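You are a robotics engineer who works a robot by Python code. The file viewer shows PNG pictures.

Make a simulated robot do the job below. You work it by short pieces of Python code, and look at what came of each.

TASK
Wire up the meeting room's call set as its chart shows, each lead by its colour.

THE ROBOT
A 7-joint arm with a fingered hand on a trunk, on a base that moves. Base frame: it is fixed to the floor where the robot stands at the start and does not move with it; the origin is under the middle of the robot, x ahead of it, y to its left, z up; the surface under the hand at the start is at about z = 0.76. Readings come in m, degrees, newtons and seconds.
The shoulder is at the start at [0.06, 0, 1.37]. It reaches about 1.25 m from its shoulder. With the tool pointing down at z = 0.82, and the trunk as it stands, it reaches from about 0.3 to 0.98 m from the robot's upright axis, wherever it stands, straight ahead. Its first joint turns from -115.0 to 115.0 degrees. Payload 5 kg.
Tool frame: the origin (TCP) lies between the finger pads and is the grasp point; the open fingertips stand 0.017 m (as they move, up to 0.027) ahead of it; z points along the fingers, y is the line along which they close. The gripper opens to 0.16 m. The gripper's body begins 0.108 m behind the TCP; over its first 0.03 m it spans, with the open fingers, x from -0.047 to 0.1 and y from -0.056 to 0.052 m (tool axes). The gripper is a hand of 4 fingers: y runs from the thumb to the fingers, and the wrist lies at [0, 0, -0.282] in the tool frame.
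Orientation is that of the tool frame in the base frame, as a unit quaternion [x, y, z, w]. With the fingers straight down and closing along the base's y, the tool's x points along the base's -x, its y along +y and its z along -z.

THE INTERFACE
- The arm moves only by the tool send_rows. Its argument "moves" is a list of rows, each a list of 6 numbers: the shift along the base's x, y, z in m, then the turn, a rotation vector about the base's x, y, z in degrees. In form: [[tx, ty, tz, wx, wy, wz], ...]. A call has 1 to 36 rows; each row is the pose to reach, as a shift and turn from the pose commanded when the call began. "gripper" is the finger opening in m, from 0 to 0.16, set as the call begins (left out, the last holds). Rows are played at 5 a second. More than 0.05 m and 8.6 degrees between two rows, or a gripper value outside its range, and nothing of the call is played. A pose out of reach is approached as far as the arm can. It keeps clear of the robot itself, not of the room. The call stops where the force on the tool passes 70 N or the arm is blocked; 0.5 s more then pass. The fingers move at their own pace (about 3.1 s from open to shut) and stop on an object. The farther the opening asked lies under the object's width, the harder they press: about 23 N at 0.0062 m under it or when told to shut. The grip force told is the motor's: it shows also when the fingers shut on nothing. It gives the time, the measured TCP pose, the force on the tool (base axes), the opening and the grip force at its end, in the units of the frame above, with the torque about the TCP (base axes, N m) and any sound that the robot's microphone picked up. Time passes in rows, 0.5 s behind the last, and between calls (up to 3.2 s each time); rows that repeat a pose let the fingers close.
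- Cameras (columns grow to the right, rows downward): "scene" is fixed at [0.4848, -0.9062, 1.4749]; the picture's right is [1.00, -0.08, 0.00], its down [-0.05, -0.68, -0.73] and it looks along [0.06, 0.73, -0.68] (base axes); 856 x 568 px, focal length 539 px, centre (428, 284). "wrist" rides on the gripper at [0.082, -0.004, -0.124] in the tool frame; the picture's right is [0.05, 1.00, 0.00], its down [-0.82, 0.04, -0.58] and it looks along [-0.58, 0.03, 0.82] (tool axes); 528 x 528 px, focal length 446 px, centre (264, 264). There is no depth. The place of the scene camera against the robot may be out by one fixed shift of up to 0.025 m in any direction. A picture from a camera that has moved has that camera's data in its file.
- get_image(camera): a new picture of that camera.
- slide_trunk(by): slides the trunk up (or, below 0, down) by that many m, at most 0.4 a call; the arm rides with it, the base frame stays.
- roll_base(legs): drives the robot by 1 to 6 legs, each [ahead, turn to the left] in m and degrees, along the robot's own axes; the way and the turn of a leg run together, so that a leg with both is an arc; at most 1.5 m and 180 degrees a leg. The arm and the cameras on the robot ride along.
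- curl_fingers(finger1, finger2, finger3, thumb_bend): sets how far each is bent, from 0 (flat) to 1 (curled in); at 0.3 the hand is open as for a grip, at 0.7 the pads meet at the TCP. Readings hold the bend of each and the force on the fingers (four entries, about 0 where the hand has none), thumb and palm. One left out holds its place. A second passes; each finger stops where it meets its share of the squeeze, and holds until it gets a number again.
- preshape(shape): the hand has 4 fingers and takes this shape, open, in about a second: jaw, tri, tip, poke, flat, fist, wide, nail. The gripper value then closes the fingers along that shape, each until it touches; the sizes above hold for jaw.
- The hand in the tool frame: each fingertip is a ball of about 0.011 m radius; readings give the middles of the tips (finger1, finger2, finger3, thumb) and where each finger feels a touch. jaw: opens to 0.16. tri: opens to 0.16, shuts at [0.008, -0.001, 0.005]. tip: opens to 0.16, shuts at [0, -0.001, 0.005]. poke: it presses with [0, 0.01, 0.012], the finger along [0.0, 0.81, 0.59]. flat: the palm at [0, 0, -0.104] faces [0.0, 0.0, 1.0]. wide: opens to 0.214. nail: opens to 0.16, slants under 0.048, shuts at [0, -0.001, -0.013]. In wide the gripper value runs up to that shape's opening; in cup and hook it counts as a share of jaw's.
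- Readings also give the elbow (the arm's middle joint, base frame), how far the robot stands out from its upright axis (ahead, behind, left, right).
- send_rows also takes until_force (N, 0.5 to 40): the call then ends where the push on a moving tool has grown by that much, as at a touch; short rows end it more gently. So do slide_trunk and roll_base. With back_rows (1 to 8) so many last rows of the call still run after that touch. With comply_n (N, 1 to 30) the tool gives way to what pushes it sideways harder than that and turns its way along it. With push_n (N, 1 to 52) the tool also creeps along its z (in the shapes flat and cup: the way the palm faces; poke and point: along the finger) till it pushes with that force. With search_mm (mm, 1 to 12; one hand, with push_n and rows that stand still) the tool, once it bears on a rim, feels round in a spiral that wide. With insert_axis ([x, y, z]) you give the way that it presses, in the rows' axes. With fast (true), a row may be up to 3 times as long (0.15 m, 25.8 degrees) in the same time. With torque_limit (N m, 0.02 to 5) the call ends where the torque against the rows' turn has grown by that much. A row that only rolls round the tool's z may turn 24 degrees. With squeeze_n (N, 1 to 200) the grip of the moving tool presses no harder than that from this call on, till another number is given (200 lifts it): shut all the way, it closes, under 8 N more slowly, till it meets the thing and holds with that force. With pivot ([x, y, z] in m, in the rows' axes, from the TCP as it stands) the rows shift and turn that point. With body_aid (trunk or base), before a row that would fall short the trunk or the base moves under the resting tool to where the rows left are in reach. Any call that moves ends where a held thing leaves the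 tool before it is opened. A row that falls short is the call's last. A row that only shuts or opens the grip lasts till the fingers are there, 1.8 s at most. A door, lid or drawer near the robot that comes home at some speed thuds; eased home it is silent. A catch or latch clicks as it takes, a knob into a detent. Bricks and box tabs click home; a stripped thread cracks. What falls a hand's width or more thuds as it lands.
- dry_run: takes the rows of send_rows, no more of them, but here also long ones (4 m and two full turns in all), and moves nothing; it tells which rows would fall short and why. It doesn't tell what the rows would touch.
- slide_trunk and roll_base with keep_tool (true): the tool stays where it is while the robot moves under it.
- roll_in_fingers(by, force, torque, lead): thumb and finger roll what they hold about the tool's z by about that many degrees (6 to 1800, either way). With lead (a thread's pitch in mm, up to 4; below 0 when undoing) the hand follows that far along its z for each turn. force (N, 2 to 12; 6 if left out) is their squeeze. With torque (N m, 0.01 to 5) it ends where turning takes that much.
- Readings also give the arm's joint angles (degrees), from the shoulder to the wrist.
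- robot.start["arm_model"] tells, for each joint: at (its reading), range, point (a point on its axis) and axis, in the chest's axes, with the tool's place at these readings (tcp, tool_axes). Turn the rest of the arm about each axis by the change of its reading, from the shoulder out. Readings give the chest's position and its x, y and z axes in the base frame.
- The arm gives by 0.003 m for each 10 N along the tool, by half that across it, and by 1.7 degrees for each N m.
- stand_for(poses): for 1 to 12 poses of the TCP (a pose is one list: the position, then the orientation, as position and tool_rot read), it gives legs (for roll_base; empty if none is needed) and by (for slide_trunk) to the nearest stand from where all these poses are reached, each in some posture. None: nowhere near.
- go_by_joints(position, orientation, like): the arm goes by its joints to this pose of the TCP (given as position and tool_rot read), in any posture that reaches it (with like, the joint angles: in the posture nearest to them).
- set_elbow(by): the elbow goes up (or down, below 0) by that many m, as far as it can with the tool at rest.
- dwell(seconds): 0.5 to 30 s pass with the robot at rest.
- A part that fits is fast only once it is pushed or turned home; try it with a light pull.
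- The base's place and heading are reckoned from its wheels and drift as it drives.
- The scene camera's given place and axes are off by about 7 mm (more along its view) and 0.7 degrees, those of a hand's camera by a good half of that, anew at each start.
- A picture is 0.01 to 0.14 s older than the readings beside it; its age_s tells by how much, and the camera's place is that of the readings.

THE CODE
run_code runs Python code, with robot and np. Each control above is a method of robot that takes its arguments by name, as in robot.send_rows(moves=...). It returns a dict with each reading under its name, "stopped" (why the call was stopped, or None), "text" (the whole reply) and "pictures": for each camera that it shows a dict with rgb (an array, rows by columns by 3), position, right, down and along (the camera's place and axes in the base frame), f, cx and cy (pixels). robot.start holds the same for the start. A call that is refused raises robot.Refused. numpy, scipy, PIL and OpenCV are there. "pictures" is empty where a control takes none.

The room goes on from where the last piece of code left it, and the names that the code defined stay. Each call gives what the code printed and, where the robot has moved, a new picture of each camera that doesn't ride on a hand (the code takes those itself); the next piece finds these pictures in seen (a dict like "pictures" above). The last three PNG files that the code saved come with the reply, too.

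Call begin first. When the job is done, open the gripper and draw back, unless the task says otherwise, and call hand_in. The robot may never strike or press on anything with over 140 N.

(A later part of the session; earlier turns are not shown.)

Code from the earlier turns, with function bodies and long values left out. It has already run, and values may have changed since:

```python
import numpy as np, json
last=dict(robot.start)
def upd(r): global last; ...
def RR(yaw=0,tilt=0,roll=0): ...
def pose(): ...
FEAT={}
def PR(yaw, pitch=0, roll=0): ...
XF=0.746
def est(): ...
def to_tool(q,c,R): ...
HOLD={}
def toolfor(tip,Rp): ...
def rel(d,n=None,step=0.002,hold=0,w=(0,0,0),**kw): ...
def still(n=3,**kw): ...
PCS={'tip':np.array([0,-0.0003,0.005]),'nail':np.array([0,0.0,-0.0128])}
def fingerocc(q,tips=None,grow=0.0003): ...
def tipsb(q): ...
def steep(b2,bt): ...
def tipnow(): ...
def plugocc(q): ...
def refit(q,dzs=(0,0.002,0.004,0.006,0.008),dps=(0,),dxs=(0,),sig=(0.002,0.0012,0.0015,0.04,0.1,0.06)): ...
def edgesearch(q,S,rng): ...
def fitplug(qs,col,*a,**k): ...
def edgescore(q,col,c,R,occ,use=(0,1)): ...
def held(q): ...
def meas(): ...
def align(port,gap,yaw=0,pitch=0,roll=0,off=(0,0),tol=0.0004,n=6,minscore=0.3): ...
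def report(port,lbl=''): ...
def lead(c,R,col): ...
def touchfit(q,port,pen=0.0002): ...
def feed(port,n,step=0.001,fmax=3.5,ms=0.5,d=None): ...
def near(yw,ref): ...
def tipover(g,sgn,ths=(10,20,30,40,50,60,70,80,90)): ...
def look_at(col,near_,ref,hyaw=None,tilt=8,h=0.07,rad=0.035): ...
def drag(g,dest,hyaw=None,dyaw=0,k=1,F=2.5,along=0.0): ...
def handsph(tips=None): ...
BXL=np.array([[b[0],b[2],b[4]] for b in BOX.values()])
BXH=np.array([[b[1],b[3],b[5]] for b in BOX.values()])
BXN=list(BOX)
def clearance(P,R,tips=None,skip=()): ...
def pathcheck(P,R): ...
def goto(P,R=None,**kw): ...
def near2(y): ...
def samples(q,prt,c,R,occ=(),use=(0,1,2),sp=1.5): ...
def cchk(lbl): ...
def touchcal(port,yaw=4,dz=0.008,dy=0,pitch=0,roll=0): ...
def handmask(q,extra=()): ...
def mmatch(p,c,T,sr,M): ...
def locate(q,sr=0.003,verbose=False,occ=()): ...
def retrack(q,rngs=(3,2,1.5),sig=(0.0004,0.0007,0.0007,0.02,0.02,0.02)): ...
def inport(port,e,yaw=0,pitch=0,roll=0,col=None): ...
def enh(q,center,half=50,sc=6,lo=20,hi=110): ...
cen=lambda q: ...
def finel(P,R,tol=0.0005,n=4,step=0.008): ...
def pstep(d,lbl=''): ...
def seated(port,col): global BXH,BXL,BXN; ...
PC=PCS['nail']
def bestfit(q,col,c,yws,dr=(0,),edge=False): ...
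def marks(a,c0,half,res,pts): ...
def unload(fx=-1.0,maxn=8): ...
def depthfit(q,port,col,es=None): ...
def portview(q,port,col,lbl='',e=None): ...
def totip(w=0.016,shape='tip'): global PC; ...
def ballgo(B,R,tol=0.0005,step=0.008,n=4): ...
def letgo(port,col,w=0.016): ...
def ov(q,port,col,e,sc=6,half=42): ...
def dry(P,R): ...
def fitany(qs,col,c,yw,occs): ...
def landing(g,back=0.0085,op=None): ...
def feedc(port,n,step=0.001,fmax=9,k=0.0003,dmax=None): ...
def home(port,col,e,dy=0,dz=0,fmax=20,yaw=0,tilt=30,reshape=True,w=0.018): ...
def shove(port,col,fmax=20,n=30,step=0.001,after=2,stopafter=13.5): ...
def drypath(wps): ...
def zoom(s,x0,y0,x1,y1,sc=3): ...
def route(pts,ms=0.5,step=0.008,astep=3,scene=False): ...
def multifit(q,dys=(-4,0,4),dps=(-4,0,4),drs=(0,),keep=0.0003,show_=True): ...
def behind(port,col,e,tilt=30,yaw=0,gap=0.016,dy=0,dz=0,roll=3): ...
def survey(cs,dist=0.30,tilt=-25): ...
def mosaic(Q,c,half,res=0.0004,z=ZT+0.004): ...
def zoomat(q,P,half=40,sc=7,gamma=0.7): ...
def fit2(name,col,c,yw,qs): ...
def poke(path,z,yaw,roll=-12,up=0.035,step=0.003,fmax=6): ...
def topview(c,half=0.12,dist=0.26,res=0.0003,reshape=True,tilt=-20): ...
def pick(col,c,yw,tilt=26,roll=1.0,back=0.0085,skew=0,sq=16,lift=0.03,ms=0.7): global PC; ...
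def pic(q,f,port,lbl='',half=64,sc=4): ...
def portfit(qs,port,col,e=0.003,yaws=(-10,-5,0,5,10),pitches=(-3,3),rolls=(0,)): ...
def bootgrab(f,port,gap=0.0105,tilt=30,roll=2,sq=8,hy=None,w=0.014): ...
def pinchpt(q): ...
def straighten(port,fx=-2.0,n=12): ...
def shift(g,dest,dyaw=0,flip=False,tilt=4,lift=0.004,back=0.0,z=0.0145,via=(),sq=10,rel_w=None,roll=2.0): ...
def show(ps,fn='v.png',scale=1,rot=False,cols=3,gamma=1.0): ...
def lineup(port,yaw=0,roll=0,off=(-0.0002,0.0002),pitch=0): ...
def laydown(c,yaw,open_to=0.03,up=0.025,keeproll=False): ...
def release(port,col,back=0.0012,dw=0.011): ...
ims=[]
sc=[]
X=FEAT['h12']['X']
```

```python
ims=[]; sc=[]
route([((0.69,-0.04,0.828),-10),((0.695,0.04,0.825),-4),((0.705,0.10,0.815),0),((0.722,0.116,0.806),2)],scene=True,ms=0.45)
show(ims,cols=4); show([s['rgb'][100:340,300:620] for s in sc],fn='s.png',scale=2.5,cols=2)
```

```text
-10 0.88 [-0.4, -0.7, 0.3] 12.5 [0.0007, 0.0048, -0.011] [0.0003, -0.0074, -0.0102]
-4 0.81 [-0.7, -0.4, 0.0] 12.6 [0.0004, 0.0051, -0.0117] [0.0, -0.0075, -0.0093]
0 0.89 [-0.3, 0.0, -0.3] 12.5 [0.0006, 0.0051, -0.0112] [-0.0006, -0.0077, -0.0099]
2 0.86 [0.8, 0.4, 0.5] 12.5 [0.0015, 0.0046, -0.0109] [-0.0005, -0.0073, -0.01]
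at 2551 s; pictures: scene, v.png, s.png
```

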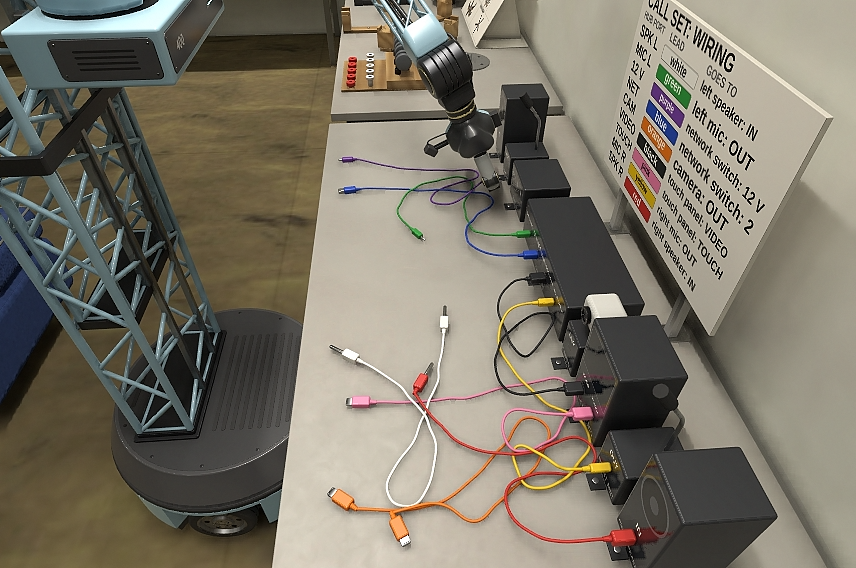

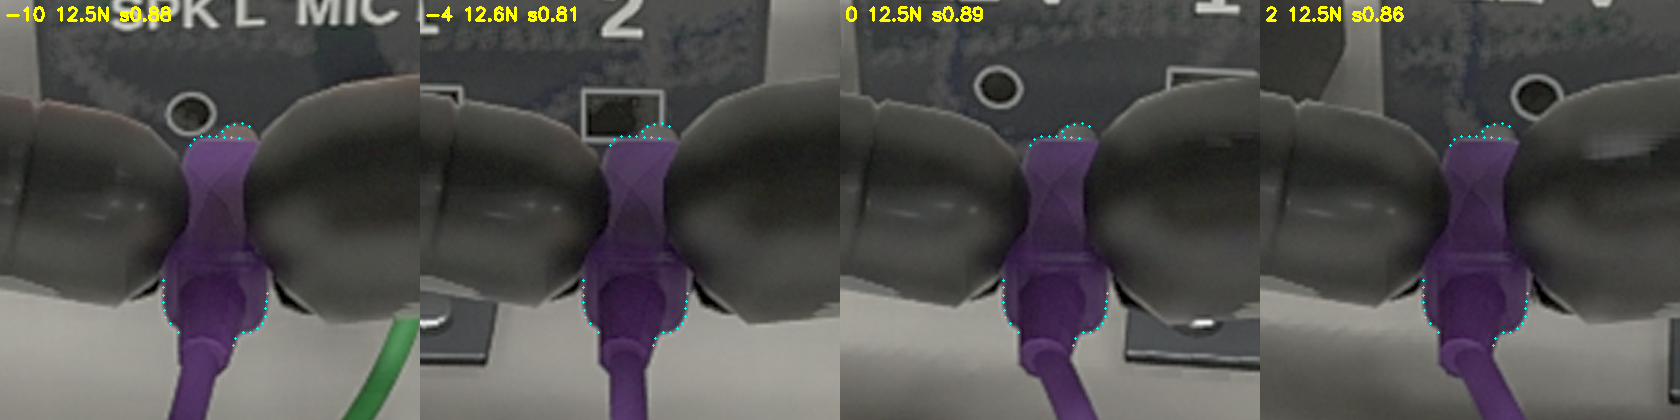

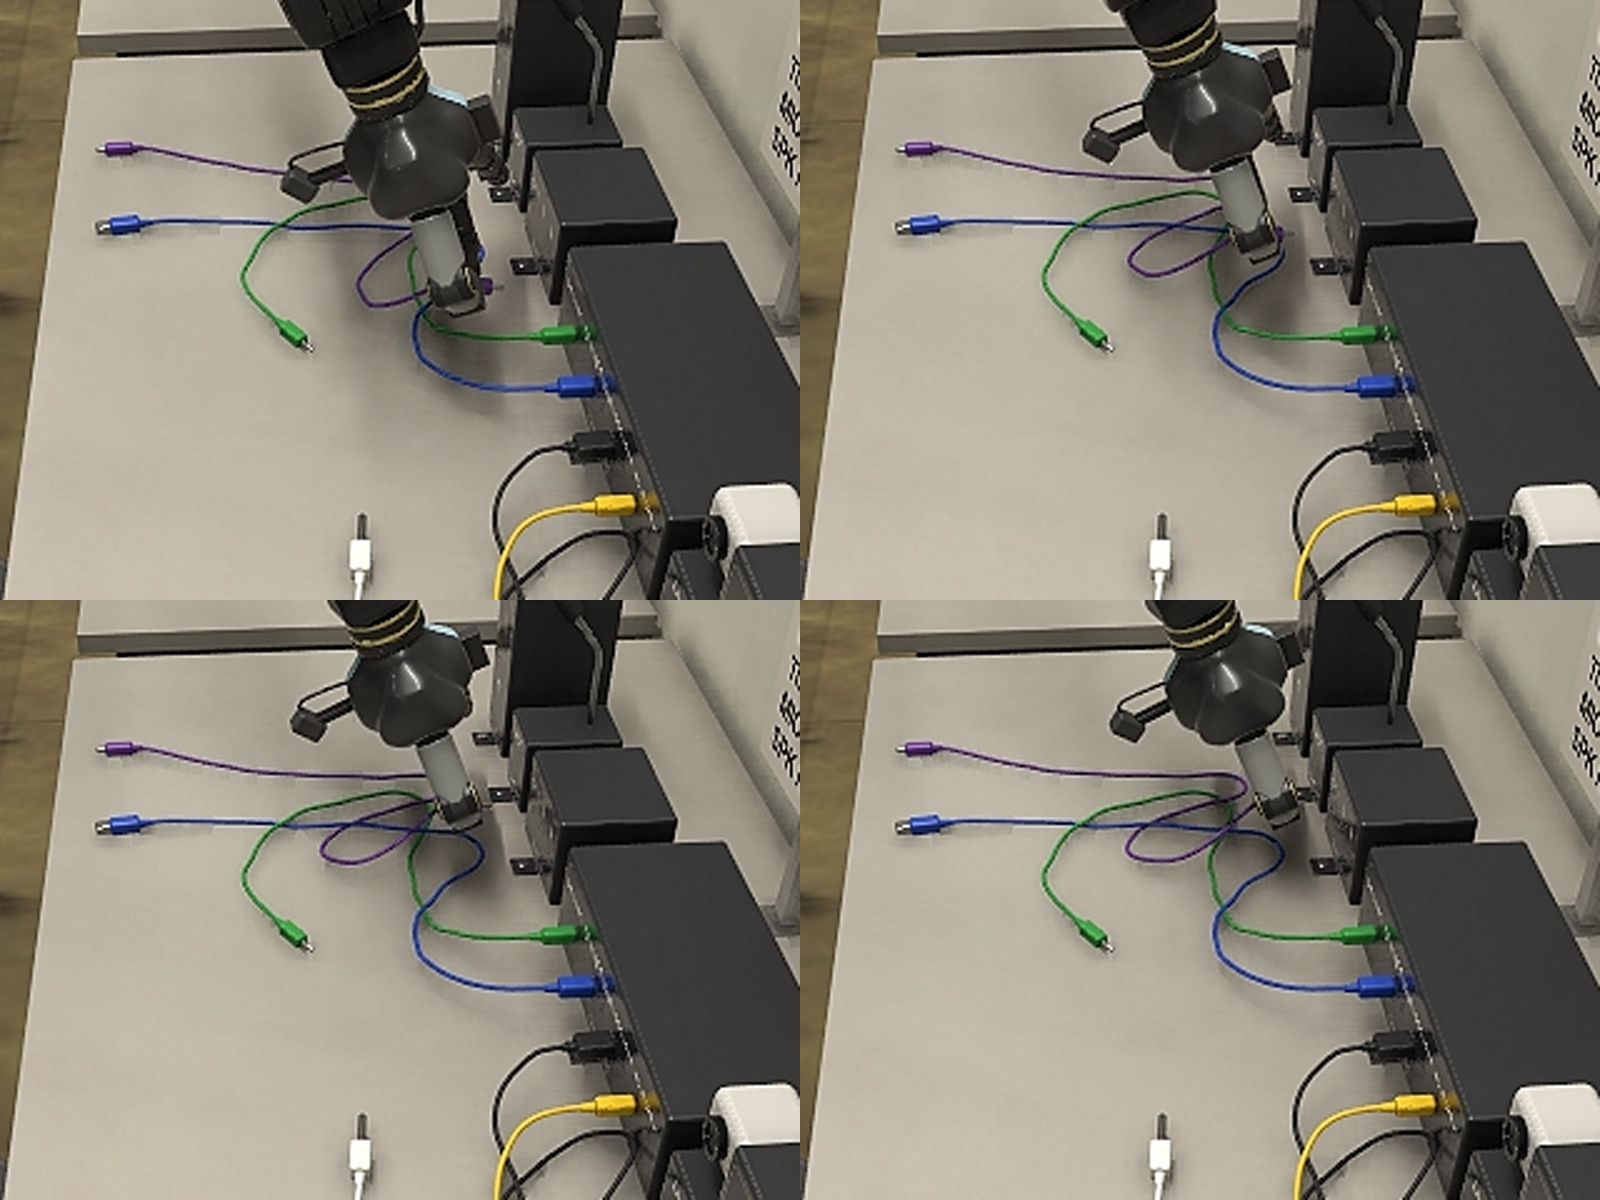

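```python
ims=[]
multifit(est(),dys=(-2,0,2),dps=(-2,0,2),keep=0.0003,show_=False)
ok=touchcal('S12',yaw=4,dz=0.007)
multifit(est(),dys=(-2,0,2),dps=(-3,0,3),keep=0.0001,show_=False)
q,f=lineup('S12',yaw=2,off=(0,0.0002))
show(ims)
```

```text
0.878 0.2 [0.6992 0.1181 0.8066] [ 2.4 -0.2 -0.6]
   0.876 0.19 [0.6993 0.1182 0.8065] [ 2.4 -0.  -0.4]
   0.876 0.19 [0.6992 0.1181 0.8066] [ 2.3  0.  -0.6]
   0.876 0.19 [0.6993 0.1182 0.8065] [ 2.4  0.2 -0.6]
tip [0.7218 0.1191 0.8065] rel hand [ -2.6 -23.5  -2. ] balls [[-8.1, 13.8, 8.7], [-7.9, -15.0, 10.2]]
 align 1 [ 1.   0.4 -0.3] [-0.3 -0.1 -0.3] score 0.81
 align 1 [-1.2 -0.2 -0.4] [-0.3 -0.1 -0.4] score 0.82
touch at 0.7 [-2.5, -0.43, 0.12] [-0.03, -0.03, 0.0] [0.0, 12.8, 0.1, 0.1, 12.2, 0.0] score 0.78 f3x 0.7382095000011821
shift along ray mm [-0.4 -0.1  0.2]
   0.877 0.21 [0.7203 0.1142 0.8051] [ 4.1  0.9 -0.3]
   0.877 0.21 [0.7203 0.114  0.8051] [3.5 1.  0.5]
   0.875 0.21 [0.7203 0.114  0.8051] [3.6 0.4 0.5]
   0.875 0.2 [0.7203 0.1141 0.8051] [3.6 0.7 0.1]
tip [0.7428 0.1158 0.8055] rel hand [ -2.8 -22.5  -2.6] balls [[-7.5, 13.6, 8.9], [-7.1, -15.2, 10.1]]
 align 2 [ 0.6  0.  -0.5] [0.3 0.1 0.1] score 0.9
   0.919 0.18 [0.7145 0.1144 0.7999] [ 1.4 -0.3 -0.9]
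   0.916 0.18 [0.7145 0.1144 0.7999] [ 1.4 -0.3 -0.6]
   0.911 0.18 [0.7145 0.1144 0.8   ] [ 1.4 -0.4 -0.5]
   0.911 0.18 [0.7145 0.1144 0.8   ] [ 1.5 -0.5 -0.6]
tip [0.7372 0.1149 0.7998] rel hand [ -3.4 -22.8  -3.5] balls [[-7.7, 13.5, 9.0], [-7.1, -15.2, 9.9]]
 align 2 [-0.3  0.3 -0.1] [ 0.1 -0.2 -0.1] score 0.92
al depth -1.7 dy -0.3 dz 0.3 ypr [ 2.1 -0.2 -0.1] score 0.92 f3x 0.7400 F [-0.04, 0.01, -0.02] ff [0.1, 12.5, 0.0, 0.0, 11.6, 0.0]
at 2565 s; pictures: scene, v.png
```

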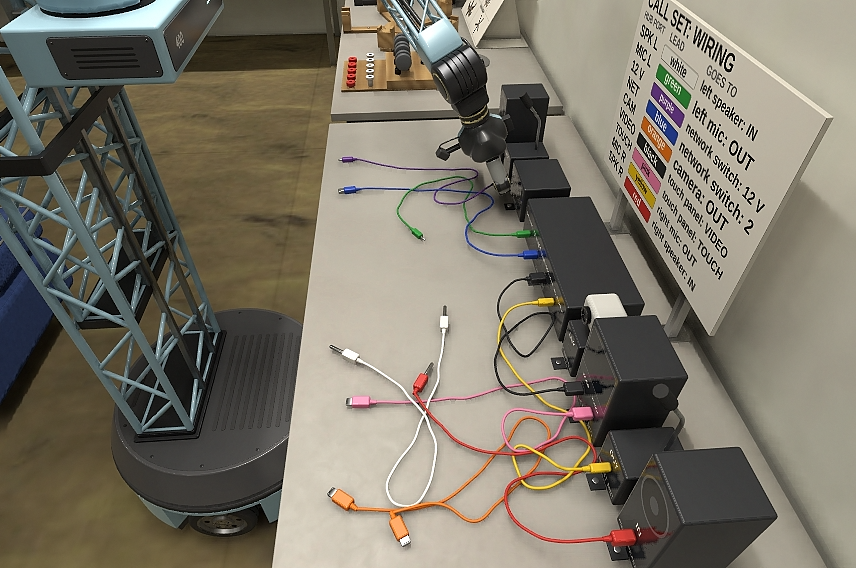

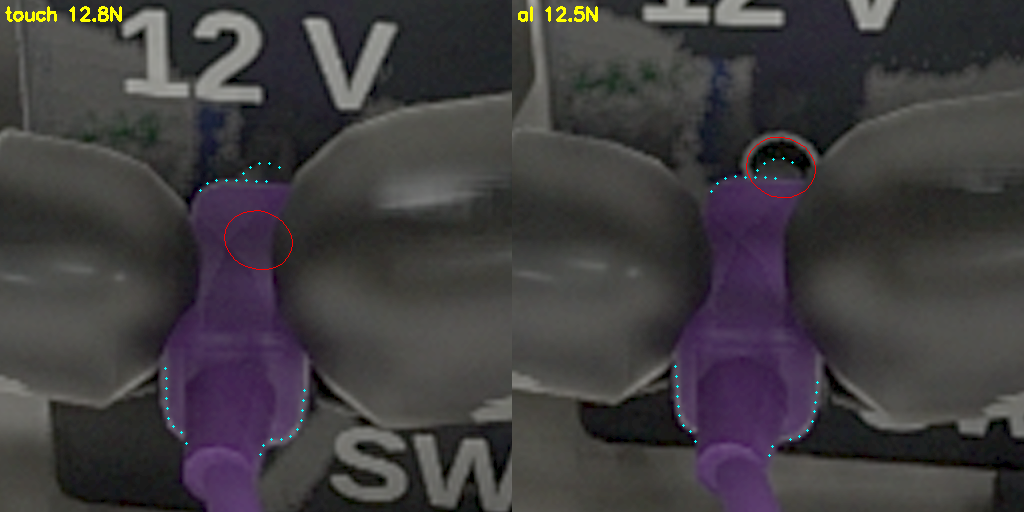

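```python
ims=[]
q,f=feedc('S12',8,fmax=4.5,dmax=0.0055)
show(ims)
```

```text
depth -0.8 dy -0.3 dz 0.1 [0.46, -0.27, -0.16] M [0.01, 0.01, 0.03] [12.4, 0.0, 0.0, 11.7] score 0.91  
depth 0.3 dy -0.3 dz 0.8 [-0.49, -0.6, -0.25] M [-0.02, -0.01, -0.02] [12.2, 0.0, 0.1, 12.6] score 0.83  
depth 0.6 dy -0.5 dz 0.9 [-1.22, -1.28, -0.28] M [-0.01, -0.01, -0.03] [12.4, 0.1, 0.0, 12.6] score 0.85  
depth 1.3 dy -0.5 dz 1.0 [-1.95, -1.12, -0.06] M [0.0, -0.03, -0.05] [12.5, 0.1, 0.0, 12.5] score 0.81  
depth 2.0 dy -0.4 dz 1.0 [-2.29, -0.73, 0.13] M [-0.03, -0.01, 0.0] [12.5, 0.1, 0.0, 12.4] score 0.78  
depth 2.3 dy -0.5 dz 1.2 [-2.85, -0.63, 0.35] M [0.0, -0.04, -0.01] [12.5, 0.1, 0.0, 12.3] score 0.76  
depth 3.3 dy -0.5 dz 1.2 [-4.52, -0.45, 0.54] M [0.02, -0.03, 0.01] [12.7, 0.1, 0.0, 12.3] score 0.68  
depth 3.6 dy -0.7 dz 1.7 [-4.74, -0.66, 0.2] M [0.03, -0.03, 0.0] [12.9, 0.0, 0.1, 12.4] score 0.63
at 2572 s; pictures: scene, v.png
```

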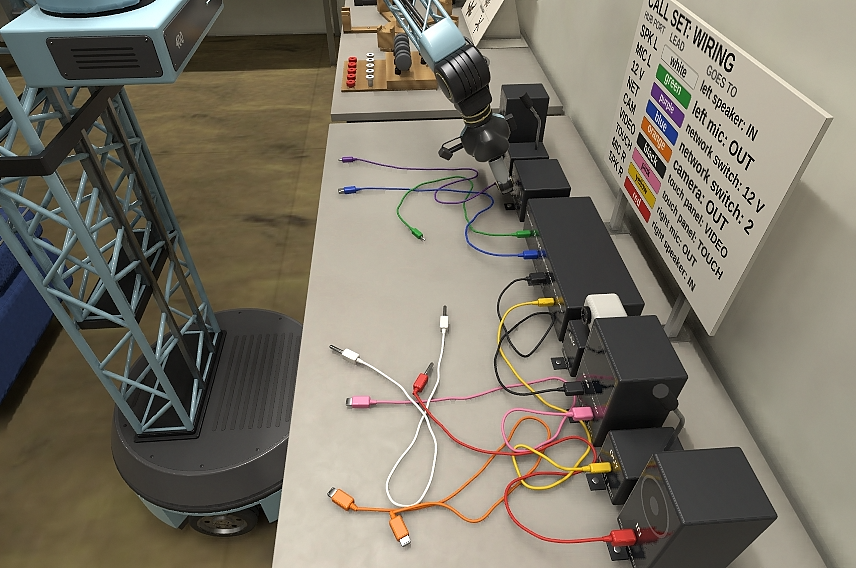

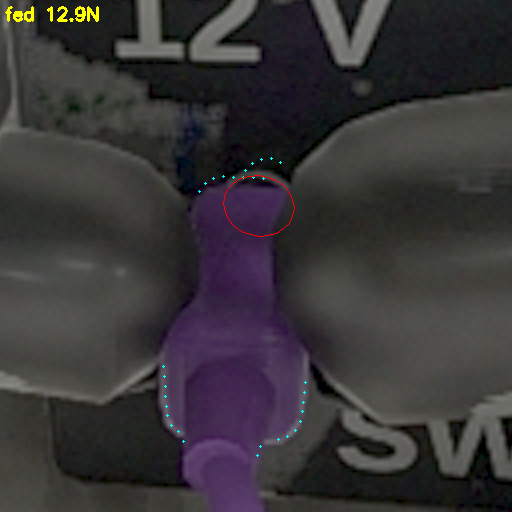

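```python
ims=[]
rel([0,0,-0.0014],n=2,hold=3); report('S12')
f=portfit([locate(est(),occ=fingerocc(est())+[plugocc(est())])],'S12','pur',e=0.003,yaws=(-2,2,5),pitches=(-4,0,3))
q,f=feedc('S12',1,fmax=6,k=0.0001)
f=portfit([q],'S12','pur',e=0.003,yaws=(-2,2,5),pitches=(-4,0,3))
show(ims)
```

```text
depth 3.8 dy -0.7 dz 0.4 ypr [ 2.1 -0.1 -0.2] score 0.81 f3x 0.7454 F [-4.6, -0.26, 1.33] ff [0.1, 12.9, 0.1, 0.1, 12.4, 0.0]  
portfit depth 4.4 ypr [ 2.7  1.2 -0.3] boot end [-42.   -2.3  -0.8] score 0.89
depth 4.1 dy -0.8 dz 0.0 [-5.64, -0.38, 1.86] M [-0.01, -0.06, -0.01] [13.2, 0.0, 0.1, 12.6] score 0.83  
portfit depth 4.4 ypr [3.  1.4 0. ] boot end [-42.   -2.5  -1. ] score 0.91
at 2574 s; pictures: scene, v.png
```

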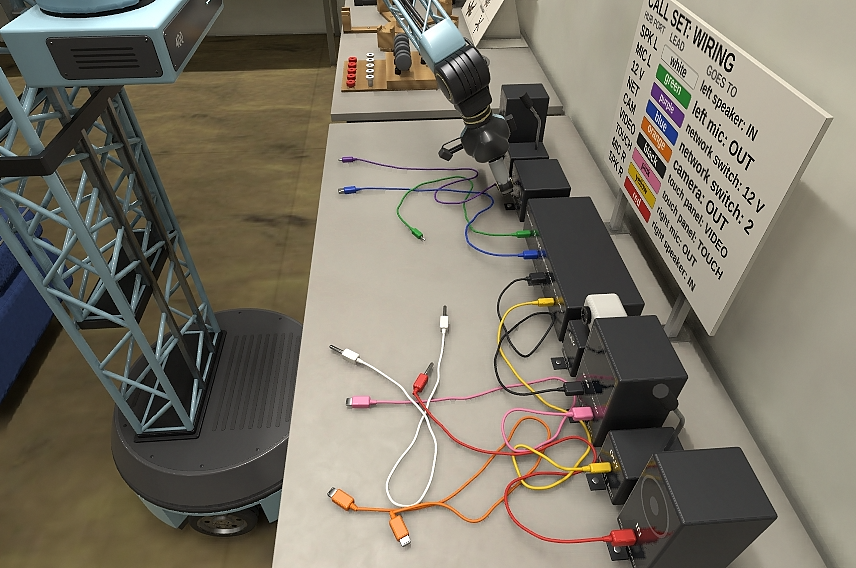

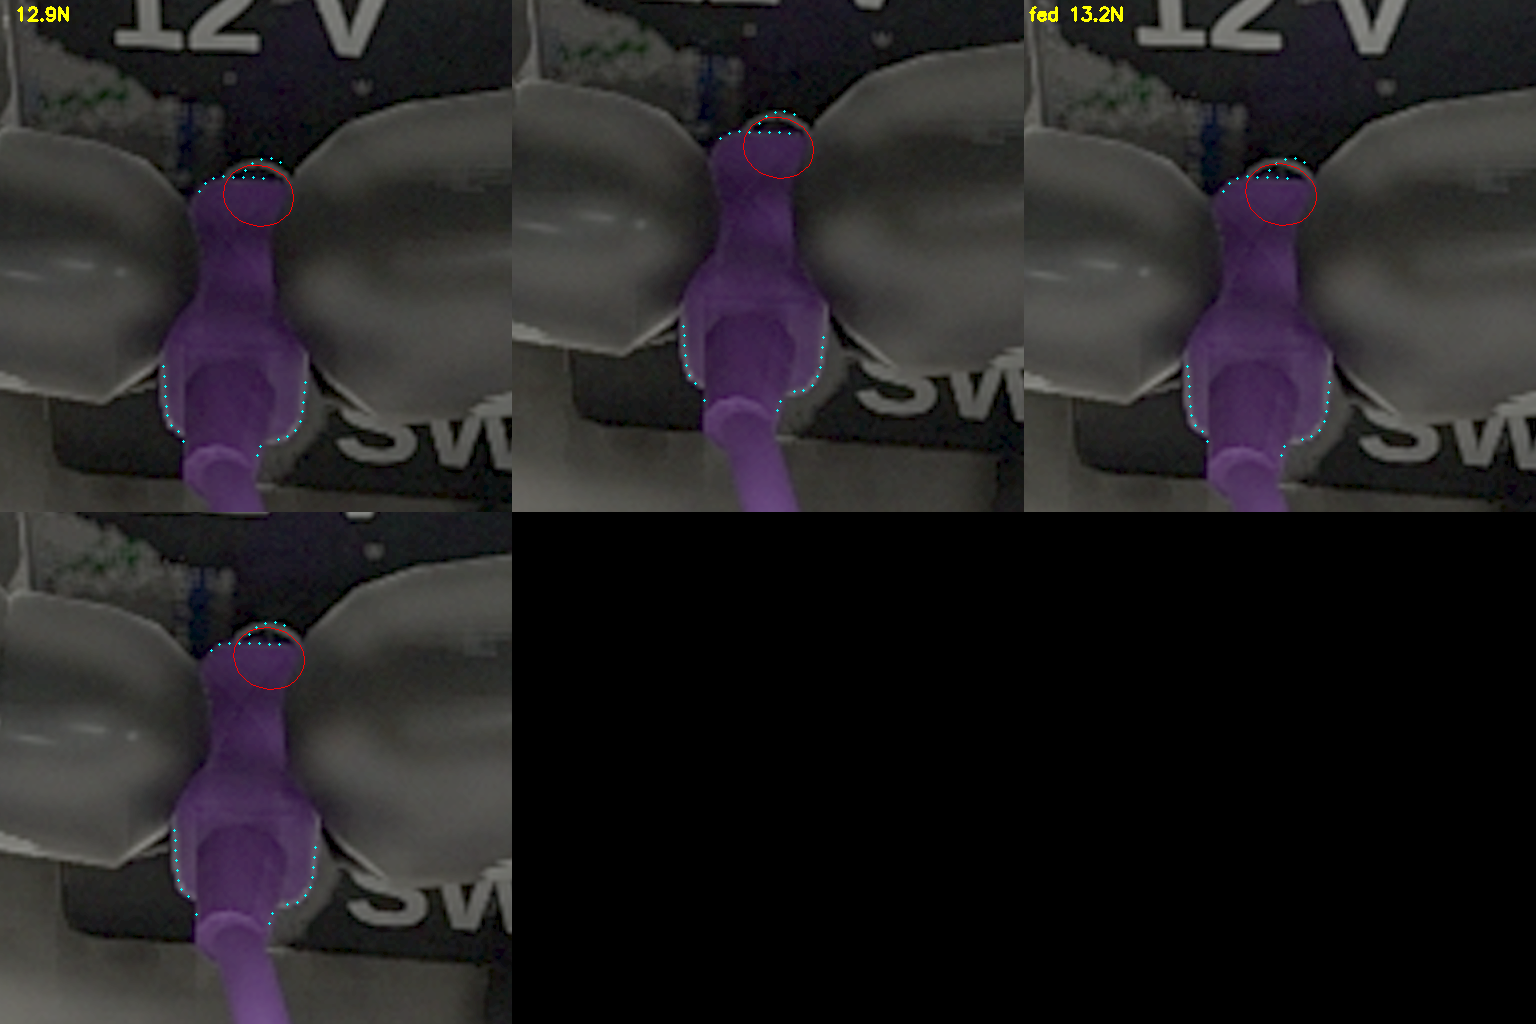

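```python
ims=[]
rel([0,0,0.0006],n=1,hold=2)
e,s=release('S12','pur',back=0.0012)
f=portfit([locate(est())],'S12','pur',e=e)
show(ims)
```

```text
opened [-1.24, 0.04, 0.4] [0.0, 0.0, 0.2, 0.0, 0.0, 0.0]
released depth 4.0 score 0.27
portfit depth 3.4 ypr [2.9 1.3 0.1] boot end [-43.   -2.4  -0.9] score 0.95
at 2581 s; pictures: scene, v.png
```

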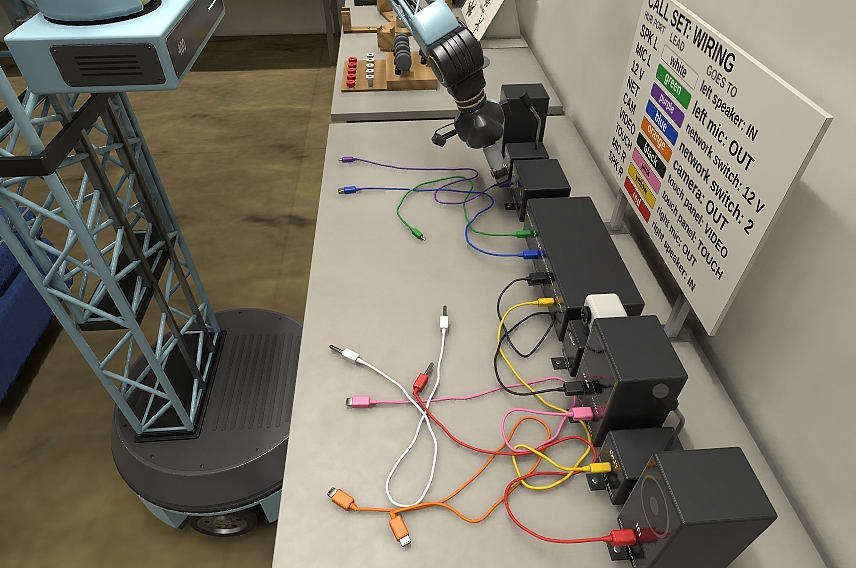

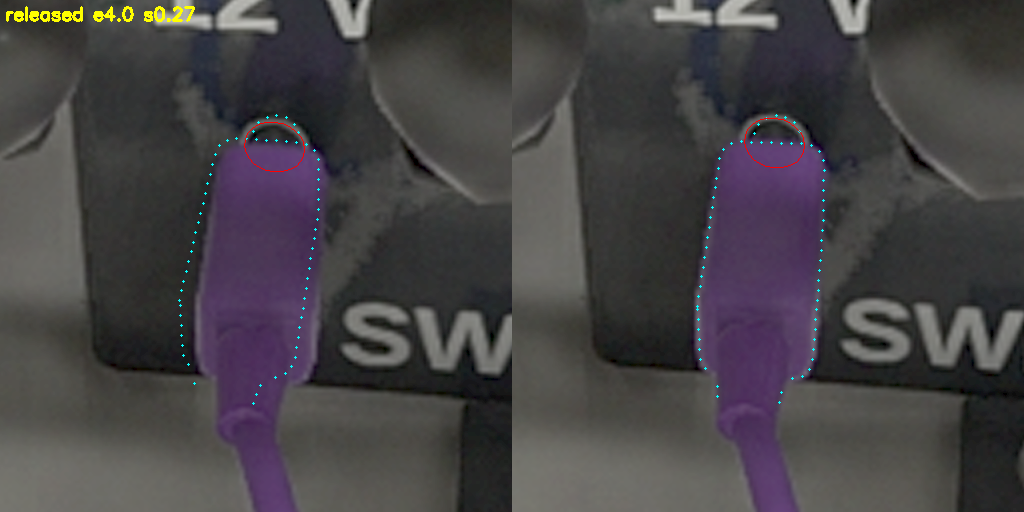

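```python
ims=[]
fS=f
p,_=pose(); goto(np.array([min(p[0],0.675),p[1],max(p[2],0.845)]),step=0.012); totip(0.016)
print(last['fingertips'])
t=np.array(last['fingertips']); t[1]=[0,0.0135,0.005]; t[3]=[0,-0.015,0.004]
for port in ('h12','hCAM','hTOU'):
  X=FEAT[port]['X']
  for tilt in (10,18,30):
    for roll in (0,3):
      R=RR(0,tilt,roll); out=[]
      for bx in (0.700,0.7035,0.707):
        P=np.array([bx,X[1],X[2]])-R@PCS['tip']; out.append((clearance(P,R,tips=t,skip=('f3','f1','th'))[0],clearance(P,R,tips=t,skip=('f3','f1','f2'))[0],clearance(P,R,tips=t,skip=('f2','f1','th'))[0]))
      print(port,tilt,roll,out)
```

```text
[[0.0304, 0.1157, -0.0071], [0.0002, 0.0182, 0.0052], [-0.0302, 0.1245, -0.0153], [-0.0002, -0.0201, 0.0035]]
h12 10 0 [(0.0015, 0.0015, 0.0086), (-0.0011, -0.0006, 0.0051), (-0.003, -0.002, 0.0016)]
h12 10 3 [(0.0023, 0.0011, 0.0086), (-0.0001, -0.0012, 0.0051), (-0.0018, -0.003, 0.0016)]
h12 18 0 [(0.0024, 0.002, 0.0124), (-0.0004, -0.0002, 0.0089), (-0.0026, -0.0018, 0.0054)]
h12 18 3 [(0.0031, 0.0017, 0.0124), (0.0005, -0.0006, 0.0089), (-0.0016, -0.0026, 0.0054)]
h12 30 0 [(0.0037, 0.0028, 0.0188), (0.0007, 0.0004, 0.0153), (-0.002, -0.0015, 0.0118)]
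h12 30 3 [(0.0039, 0.0026, 0.0188), (0.0013, 0.0001, 0.0153), (-0.0011, -0.0018, 0.0118)]
hCAM 10 0 [(0.0016, 0.0014, 0.0086), (-0.001, -0.0007, 0.0051), (-0.0029, -0.002, 0.0016)]
hCAM 10 3 [(0.0023, 0.0011, 0.0086), (-0.0001, -0.0013, 0.0051), (-0.0018, -0.0031, 0.0016)]
hCAM 18 0 [(0.0024, 0.002, 0.0124), (-0.0003, -0.0002, 0.0089), (-0.0026, -0.0018, 0.0054)]
hCAM 18 3 [(0.0031, 0.0017, 0.0124), (0.0005, -0.0006, 0.0089), (-0.0015, -0.0026, 0.0054)]
hCAM 30 0 [(0.0037, 0.0028, 0.0188), (0.0007, 0.0004, 0.0153), (-0.0019, -0.0015, 0.0118)]
hCAM 30 3 [(0.0039, 0.0026, 0.0188), (0.0014, 0.0001, 0.0153), (-0.0011, -0.0018, 0.0118)]
hTOU 10 0 [(0.0016, 0.0014, 0.0086), (-0.001, -0.0007, 0.0051), (-0.0029, -0.002, 0.0016)]
hTOU 10 3 [(0.0023, 0.0011, 0.0086), (-0.0001, -0.0013, 0.0051), (-0.0018, -0.003, 0.0016)]
hTOU 18 0 [(0.0024, 0.002, 0.0124), (-0.0003, -0.0002, 0.0089), (-0.0026, -0.0018, 0.0054)]
hTOU 18 3 [(0.0031, 0.0017, 0.0124), (0.0005, -0.0006, 0.0089), (-0.0015, -0.0026, 0.0054)]
hTOU 30 0 [(0.0037, 0.0028, 0.0188), (0.0007, 0.0004, 0.0153), (-0.0019, -0.0015, 0.0118)]
hTOU 30 3 [(0.0039, 0.0026, 0.0188), (0.0014, 0.0001, 0.0153), (-0.0011, -0.0018, 0.0118)]
at 2588 s; pictures: scene
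```

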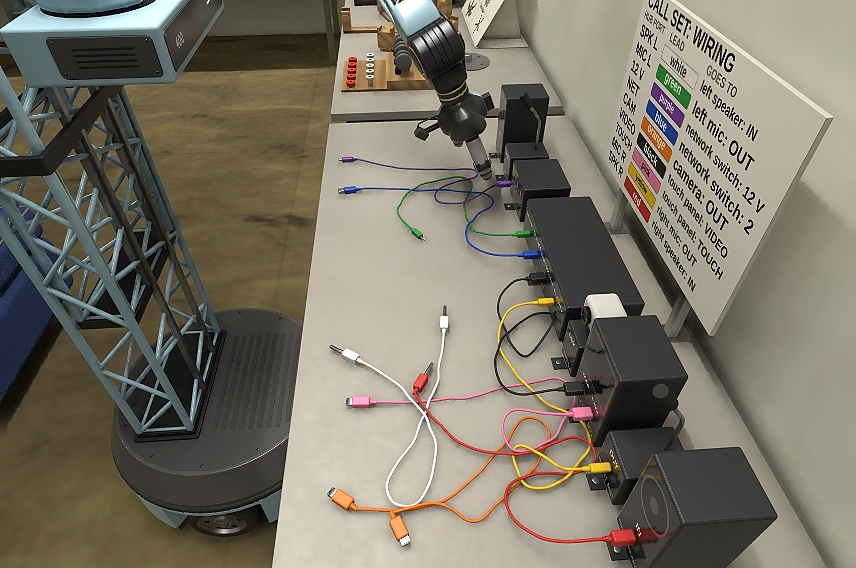

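```python
ims=[]
R=RR(2,15,1.5); goto(fS['rear']+[-0.016,0,0.03]-R@PC,R,step=0.008,hold=3)
q=locate(est()); fS=portfit([q],'S12','pur',e=0.0034,yaws=(0,3,6),pitches=(-2,2))
q=bootgrab(fS,'S12',gap=0.0085,tilt=15,roll=1.5,sq=16,w=0.013)
f=portfit([q],'S12','pur',e=0.0034,yaws=(0,3,6),pitches=(-2,2))
print('balls in plug',np.round(1000*(tipsb(q)[[1,3]]-f['rear'])@f['R'],1).tolist())
show(ims)
```

```text
portfit depth 3.2 ypr [ 2.7  0.2 -1.7] boot end [-43.2  -2.5  -0.1] score 0.96
balls [[0.7035, 0.1304, 0.7987], [0.7054, 0.0944, 0.7998]] [-0.31, 0.1, 0.06]
closed [-0.35, 0.13, 0.1] [0.0, 8.7, 0.0, 0.0, 8.9, 0.0] [None, [-0.0008, 0.0027, 0.0053], None, [-0.0017, -0.0034, 0.0058]]
portfit depth 2.7 ypr [ 4.5 -2.  -0.9] boot end [-43.6  -3.9   1.5] score 0.95
balls in plug [[-7.6, 12.6, -2.4], [-9.9, -11.1, -1.1]]
at 2598 s; pictures: scene, v.png
```

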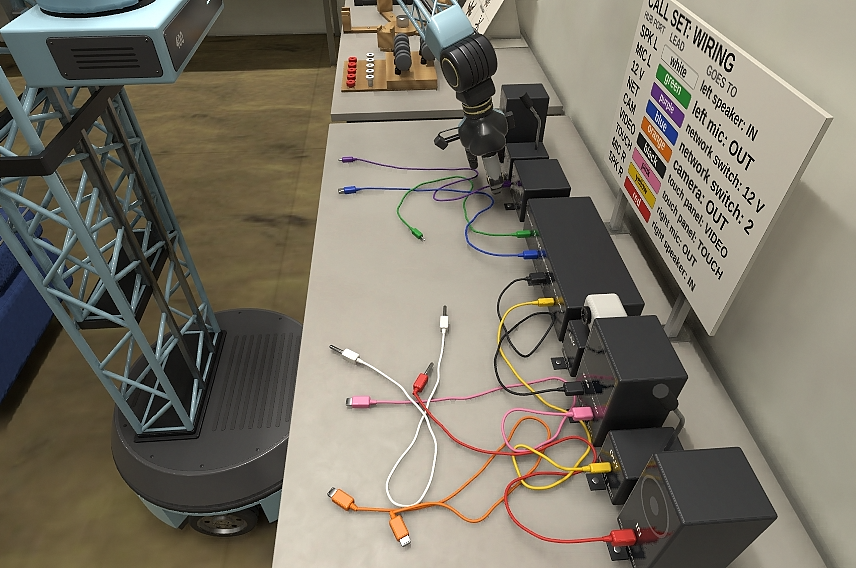

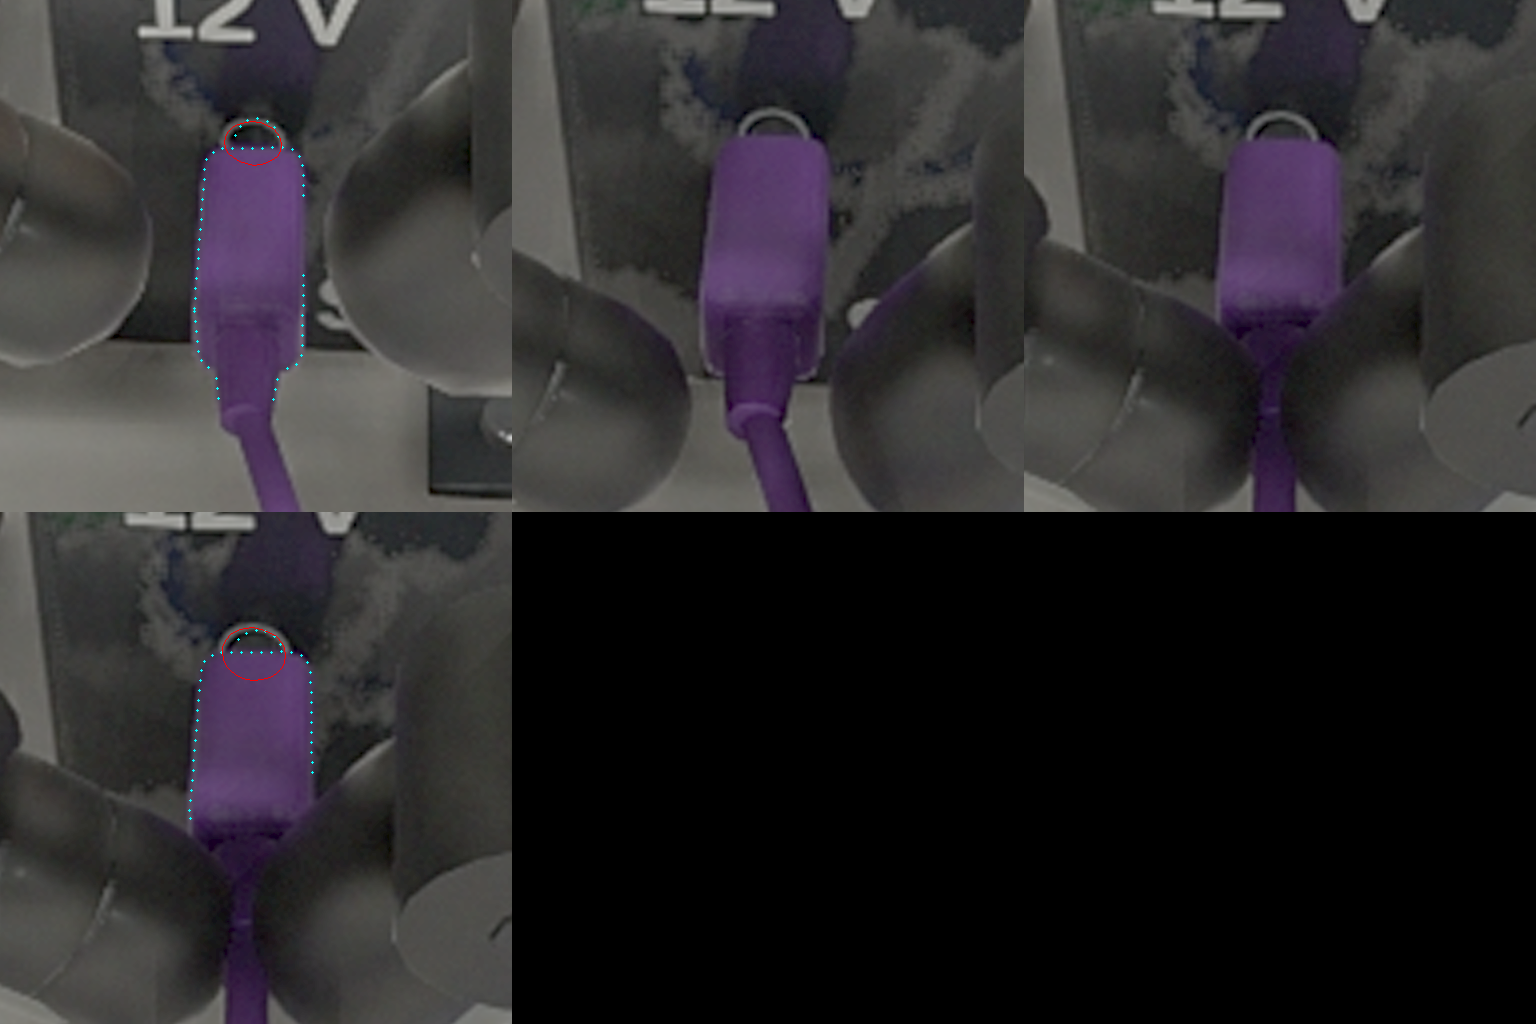

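```python
ims=[]
print(last['fingertips'], last['gripper_width'])
still(5,gripper=0.009,squeeze_n=200)
q=locate(est()); f=portfit([q],'S12','pur',e=0.003,yaws=(0,3,6),pitches=(-2,2))
u=f['R'][:,0]; B=f['rear']-u*0.0068; B[1]=0.5*(B[1]+FEAT['S12']['X'][1]-0.001); R=RR(3,15,1.5)
q=ballgo(B,R,step=0.002); print('balls in plug',np.round(1000*(tipsb(q)[[1,3]]-f['rear'])@f['R'],1).tolist(),last['mean force'],last['finger forces'])
still(10,gripper=0.0,squeeze_n=16); q=locate(est()); print('closed',last['mean force'],last['finger forces'],last['touch'],last['fingertips'])
f=portfit([q],'S12','pur',e=0.0034,yaws=(0,3,6),pitches=(-2,2))
print('balls in plug',np.round(1000*(tipsb(q)[[1,3]]-f['rear'])@f['R'],1).tolist())
show(ims)
```

```text
[[0.0293, 0.0953, 0.0042], [0.0002, 0.0114, 0.0062], [-0.0304, 0.0952, 0.004], [0.001, -0.0123, 0.0035]] 0.0009
portfit depth 3.6 ypr [ 4.   1.9 -2.1] boot end [-42.7  -3.6  -1.4] score 0.92
balls in plug [[-6.9, 15.7, -0.9], [-7.1, -15.6, 0.9]] [0.17, 0.52, 0.08] [0.0, 0.0, 0.0, 0.0, 0.1, 0.0]
closed [-1.43, -0.38, -0.03] [0.1, 11.5, 0.0, 0.0, 12.1, 0.1] [None, [-0.0029, 0.0028, 0.005], None, [-0.0031, -0.005, 0.0052]] [[0.0301, 0.0966, 0.0036], [0.0006, 0.01, 0.0054], [-0.0295, 0.0949, 0.0037], [0.0004, -0.0124, 0.0039]]
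portfit depth 3.7 ypr [ 4.1  1.  -3.5] boot end [-42.6  -3.5  -0.8] score 0.94
balls in plug [[-7.4, 11.2, 0.5], [-7.9, -11.2, 0.1]]
at 2607 s; pictures: scene, v.png
```

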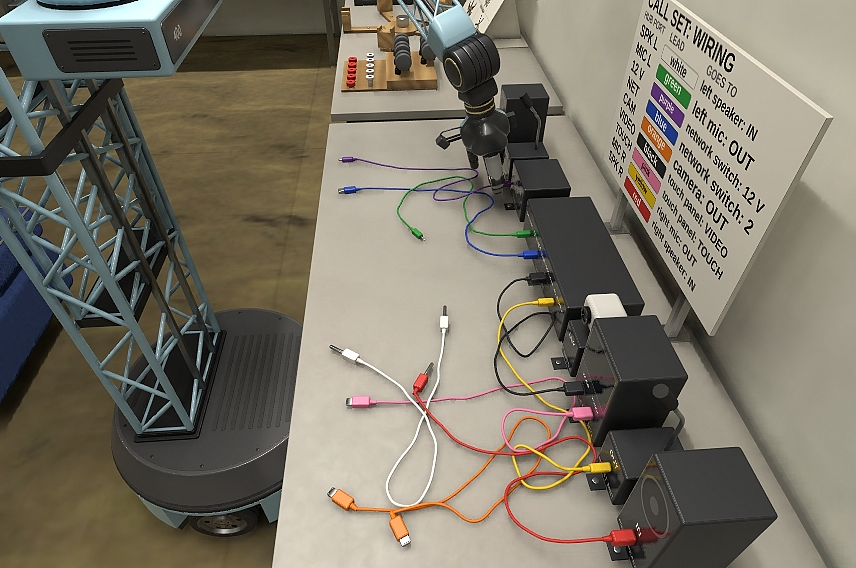

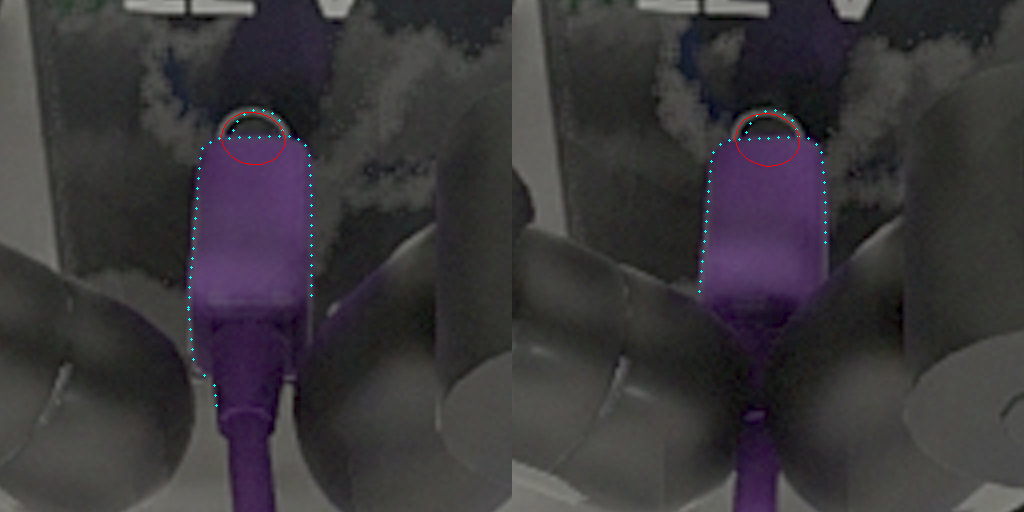

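```python
ims=[]
upd(robot.curl_fingers(finger1=0,finger3=0))
q=locate(est()); f=portfit([q],'S12','pur',e=0.0034,yaws=(2,4,6),pitches=(-2,2))
HOLD['col']='pur'; HOLD['c'],HOLD['R']=to_tool(q,f['c'],f['R'])
u=f['R'][:,0]
for i in range(4):
    r=rel(-u*0.002,n=1,hold=3); q,f=meas(); print('depth %.1f'%((f['tip'][0]-XF)*1000),r['mean force'],r['finger forces'],r['touch'][1],r['touch'][3],'score %.2f'%f['score'])
pic(q,f,'S12','out')
rel(-u*0.008,step=0.003,hold=3)
multifit(est(),dys=(-5,0,5),dps=(-6,0,4),keep=0.0002)
show(ims)
```

```text
portfit depth 3.1 ypr [ 4.6 -1.  -2.6] boot end [-43.2  -3.8   0.7] score 0.95
depth 2.1 [2.38, 0.35, 0.11] [0.0, 11.2, 0.0, 0.0, 11.3, 0.1] [-0.0015, 0.003, 0.0065] [-0.0022, -0.0039, 0.0051] score 0.81
depth -1.1 [0.09, 0.01, 0.05] [0.0, 11.5, 0.0, 0.0, 12.1, 0.1] [-0.0026, 0.0024, 0.0061] [-0.0023, -0.0056, 0.0048] score 0.88
depth -3.2 [-0.25, -0.09, 0.04] [0.0, 11.6, 0.1, 0.0, 12.0, 0.0] [-0.0015, 0.0033, 0.0058] [-0.0023, -0.0033, 0.0053] score 0.90
depth -5.6 [-0.07, 0.26, -0.17] [0.1, 11.6, 0.0, 0.0, 12.0, 0.0] [-0.0018, 0.0033, 0.0057] [-0.0011, -0.0056, 0.0051] score 0.90
   0.963 0.19 [0.7097 0.1125 0.8005] [ 4.7 -1.1 -3. ]
   0.961 0.2 [0.7095 0.1126 0.8004] [ 4.6  1.3 -2.9]
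   0.958 0.2 [0.7098 0.1126 0.8006] [ 5.2 -1.7 -3. ]
   0.958 0.19 [0.7101 0.1125 0.8008] [ 5.1 -4.4 -3. ]
tip [0.7323 0.1144 0.8001] rel hand [  1.5 -15.9  -4.2] balls [[-20.1, 11.4, -1.0], [-20.9, -11.0, -1.3]]
at 2613 s; pictures: scene, v.png
```

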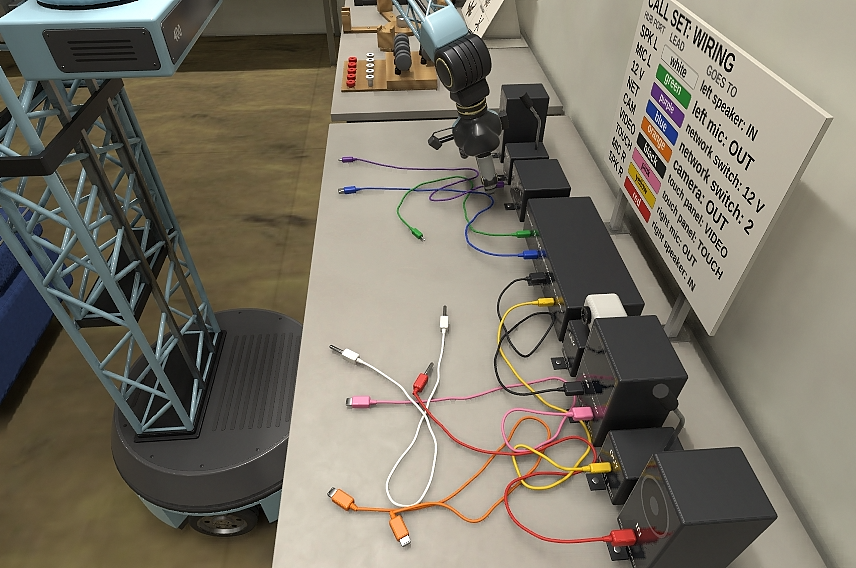

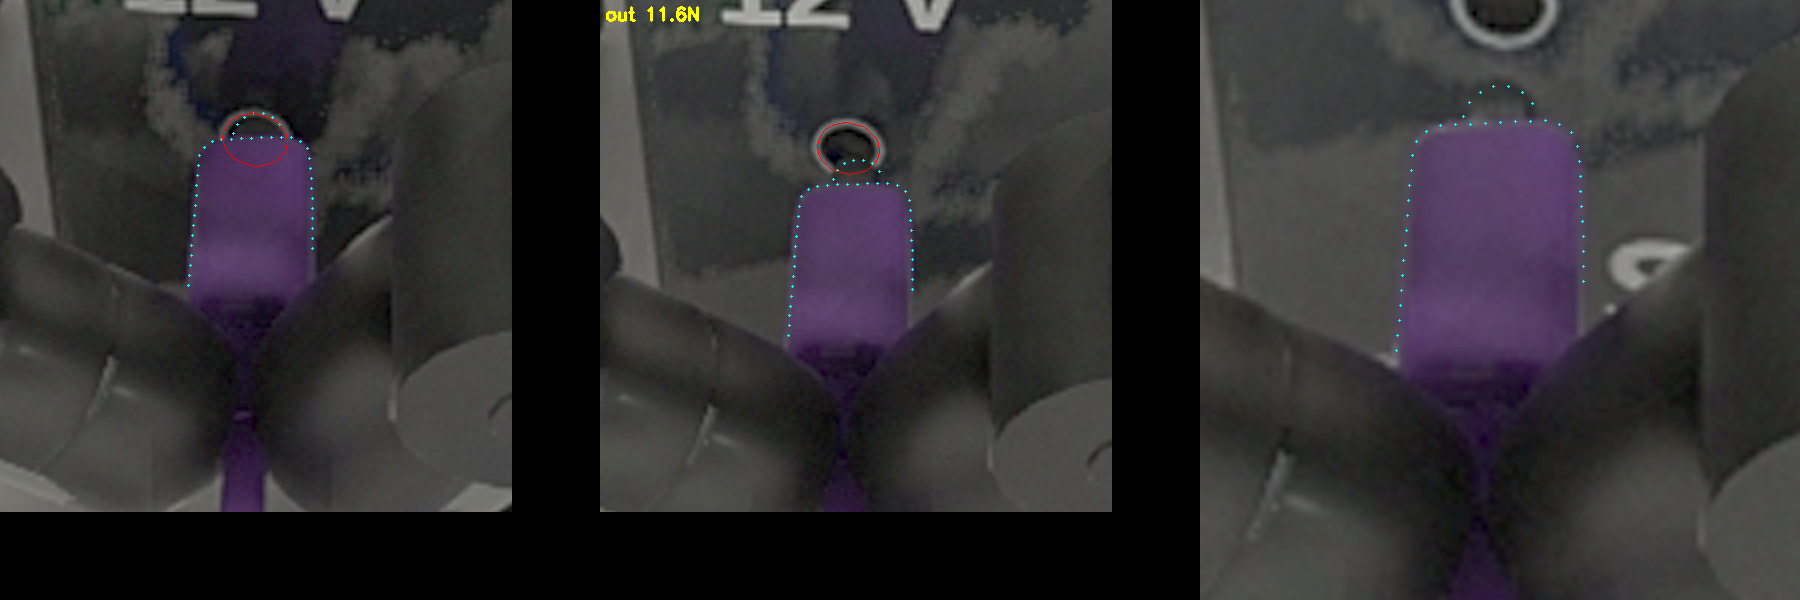

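```python
ims=[]; sc=[]
route([((0.712,0.10,0.815),3),((0.705,0.04,0.825),0),((0.705,-0.04,0.828),-3),((0.715,-0.10,0.826),-2)],scene=True,ms=0.45,step=0.006)
multifit(est(),dys=(-3,0,3),dps=(-4,0,4),keep=0.0002)
show(ims,cols=3); show([s['rgb'][100:340,300:620] for s in sc],fn='s.png',scale=2.5,cols=2)
```

```text
3 0.95 [0.6, 0.1, -2.0] 11.7 [-0.0017, 0.003, 0.0063] [-0.0019, -0.003, 0.0045]
0 0.93 [-0.1, 0.9, 0.0] 11.9 [-0.0019, 0.0033, 0.0061] [-0.0018, -0.005, 0.0052]
-3 0.94 [0.5, 0.6, -0.3] 12.2 [-0.0015, 0.0034, 0.0065] [-0.002, -0.0043, 0.0053]
-2 0.27 [0.3, 0.9, 0.6] 11.7 [-0.0008, 0.0023, 0.0059] [-0.0012, -0.0041, 0.0061]
inhand tip [ 0.7135 -0.1006  0.8215] ypr [-1.9 -8.5  0.5] rel hand [  1.5 -24.4  -3.4] balls in plug [[-18.5, 10.9, -2.4], [-19.9, -10.2, -3.0]] rms 0.23 49
-2 re 0.94 [0.3, 0.9, 0.6] 11.7 [-0.0008, 0.0023, 0.0059] [-0.0012, -0.0041, 0.0061]
   0.951 0.24 [ 0.6911 -0.0998  0.8248] [-1.7 -8.7  0.8]
   0.95 0.21 [ 0.6909 -0.0998  0.8246] [-2.  -6.5  0.9]
   0.947 0.22 [ 0.6909 -0.0998  0.8246] [-2.  -6.4  0.6]
   0.946 0.23 [ 0.6911 -0.0998  0.8248] [-1.8 -8.6  0.3]
tip [ 0.7135 -0.1005  0.8214] rel hand [  1.8 -24.7  -3. ] balls [[-18.5, 11.0, -2.5], [-20.0, -10.1, -3.1]]
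at 2623 s; pictures: scene, v.png, s.png
```

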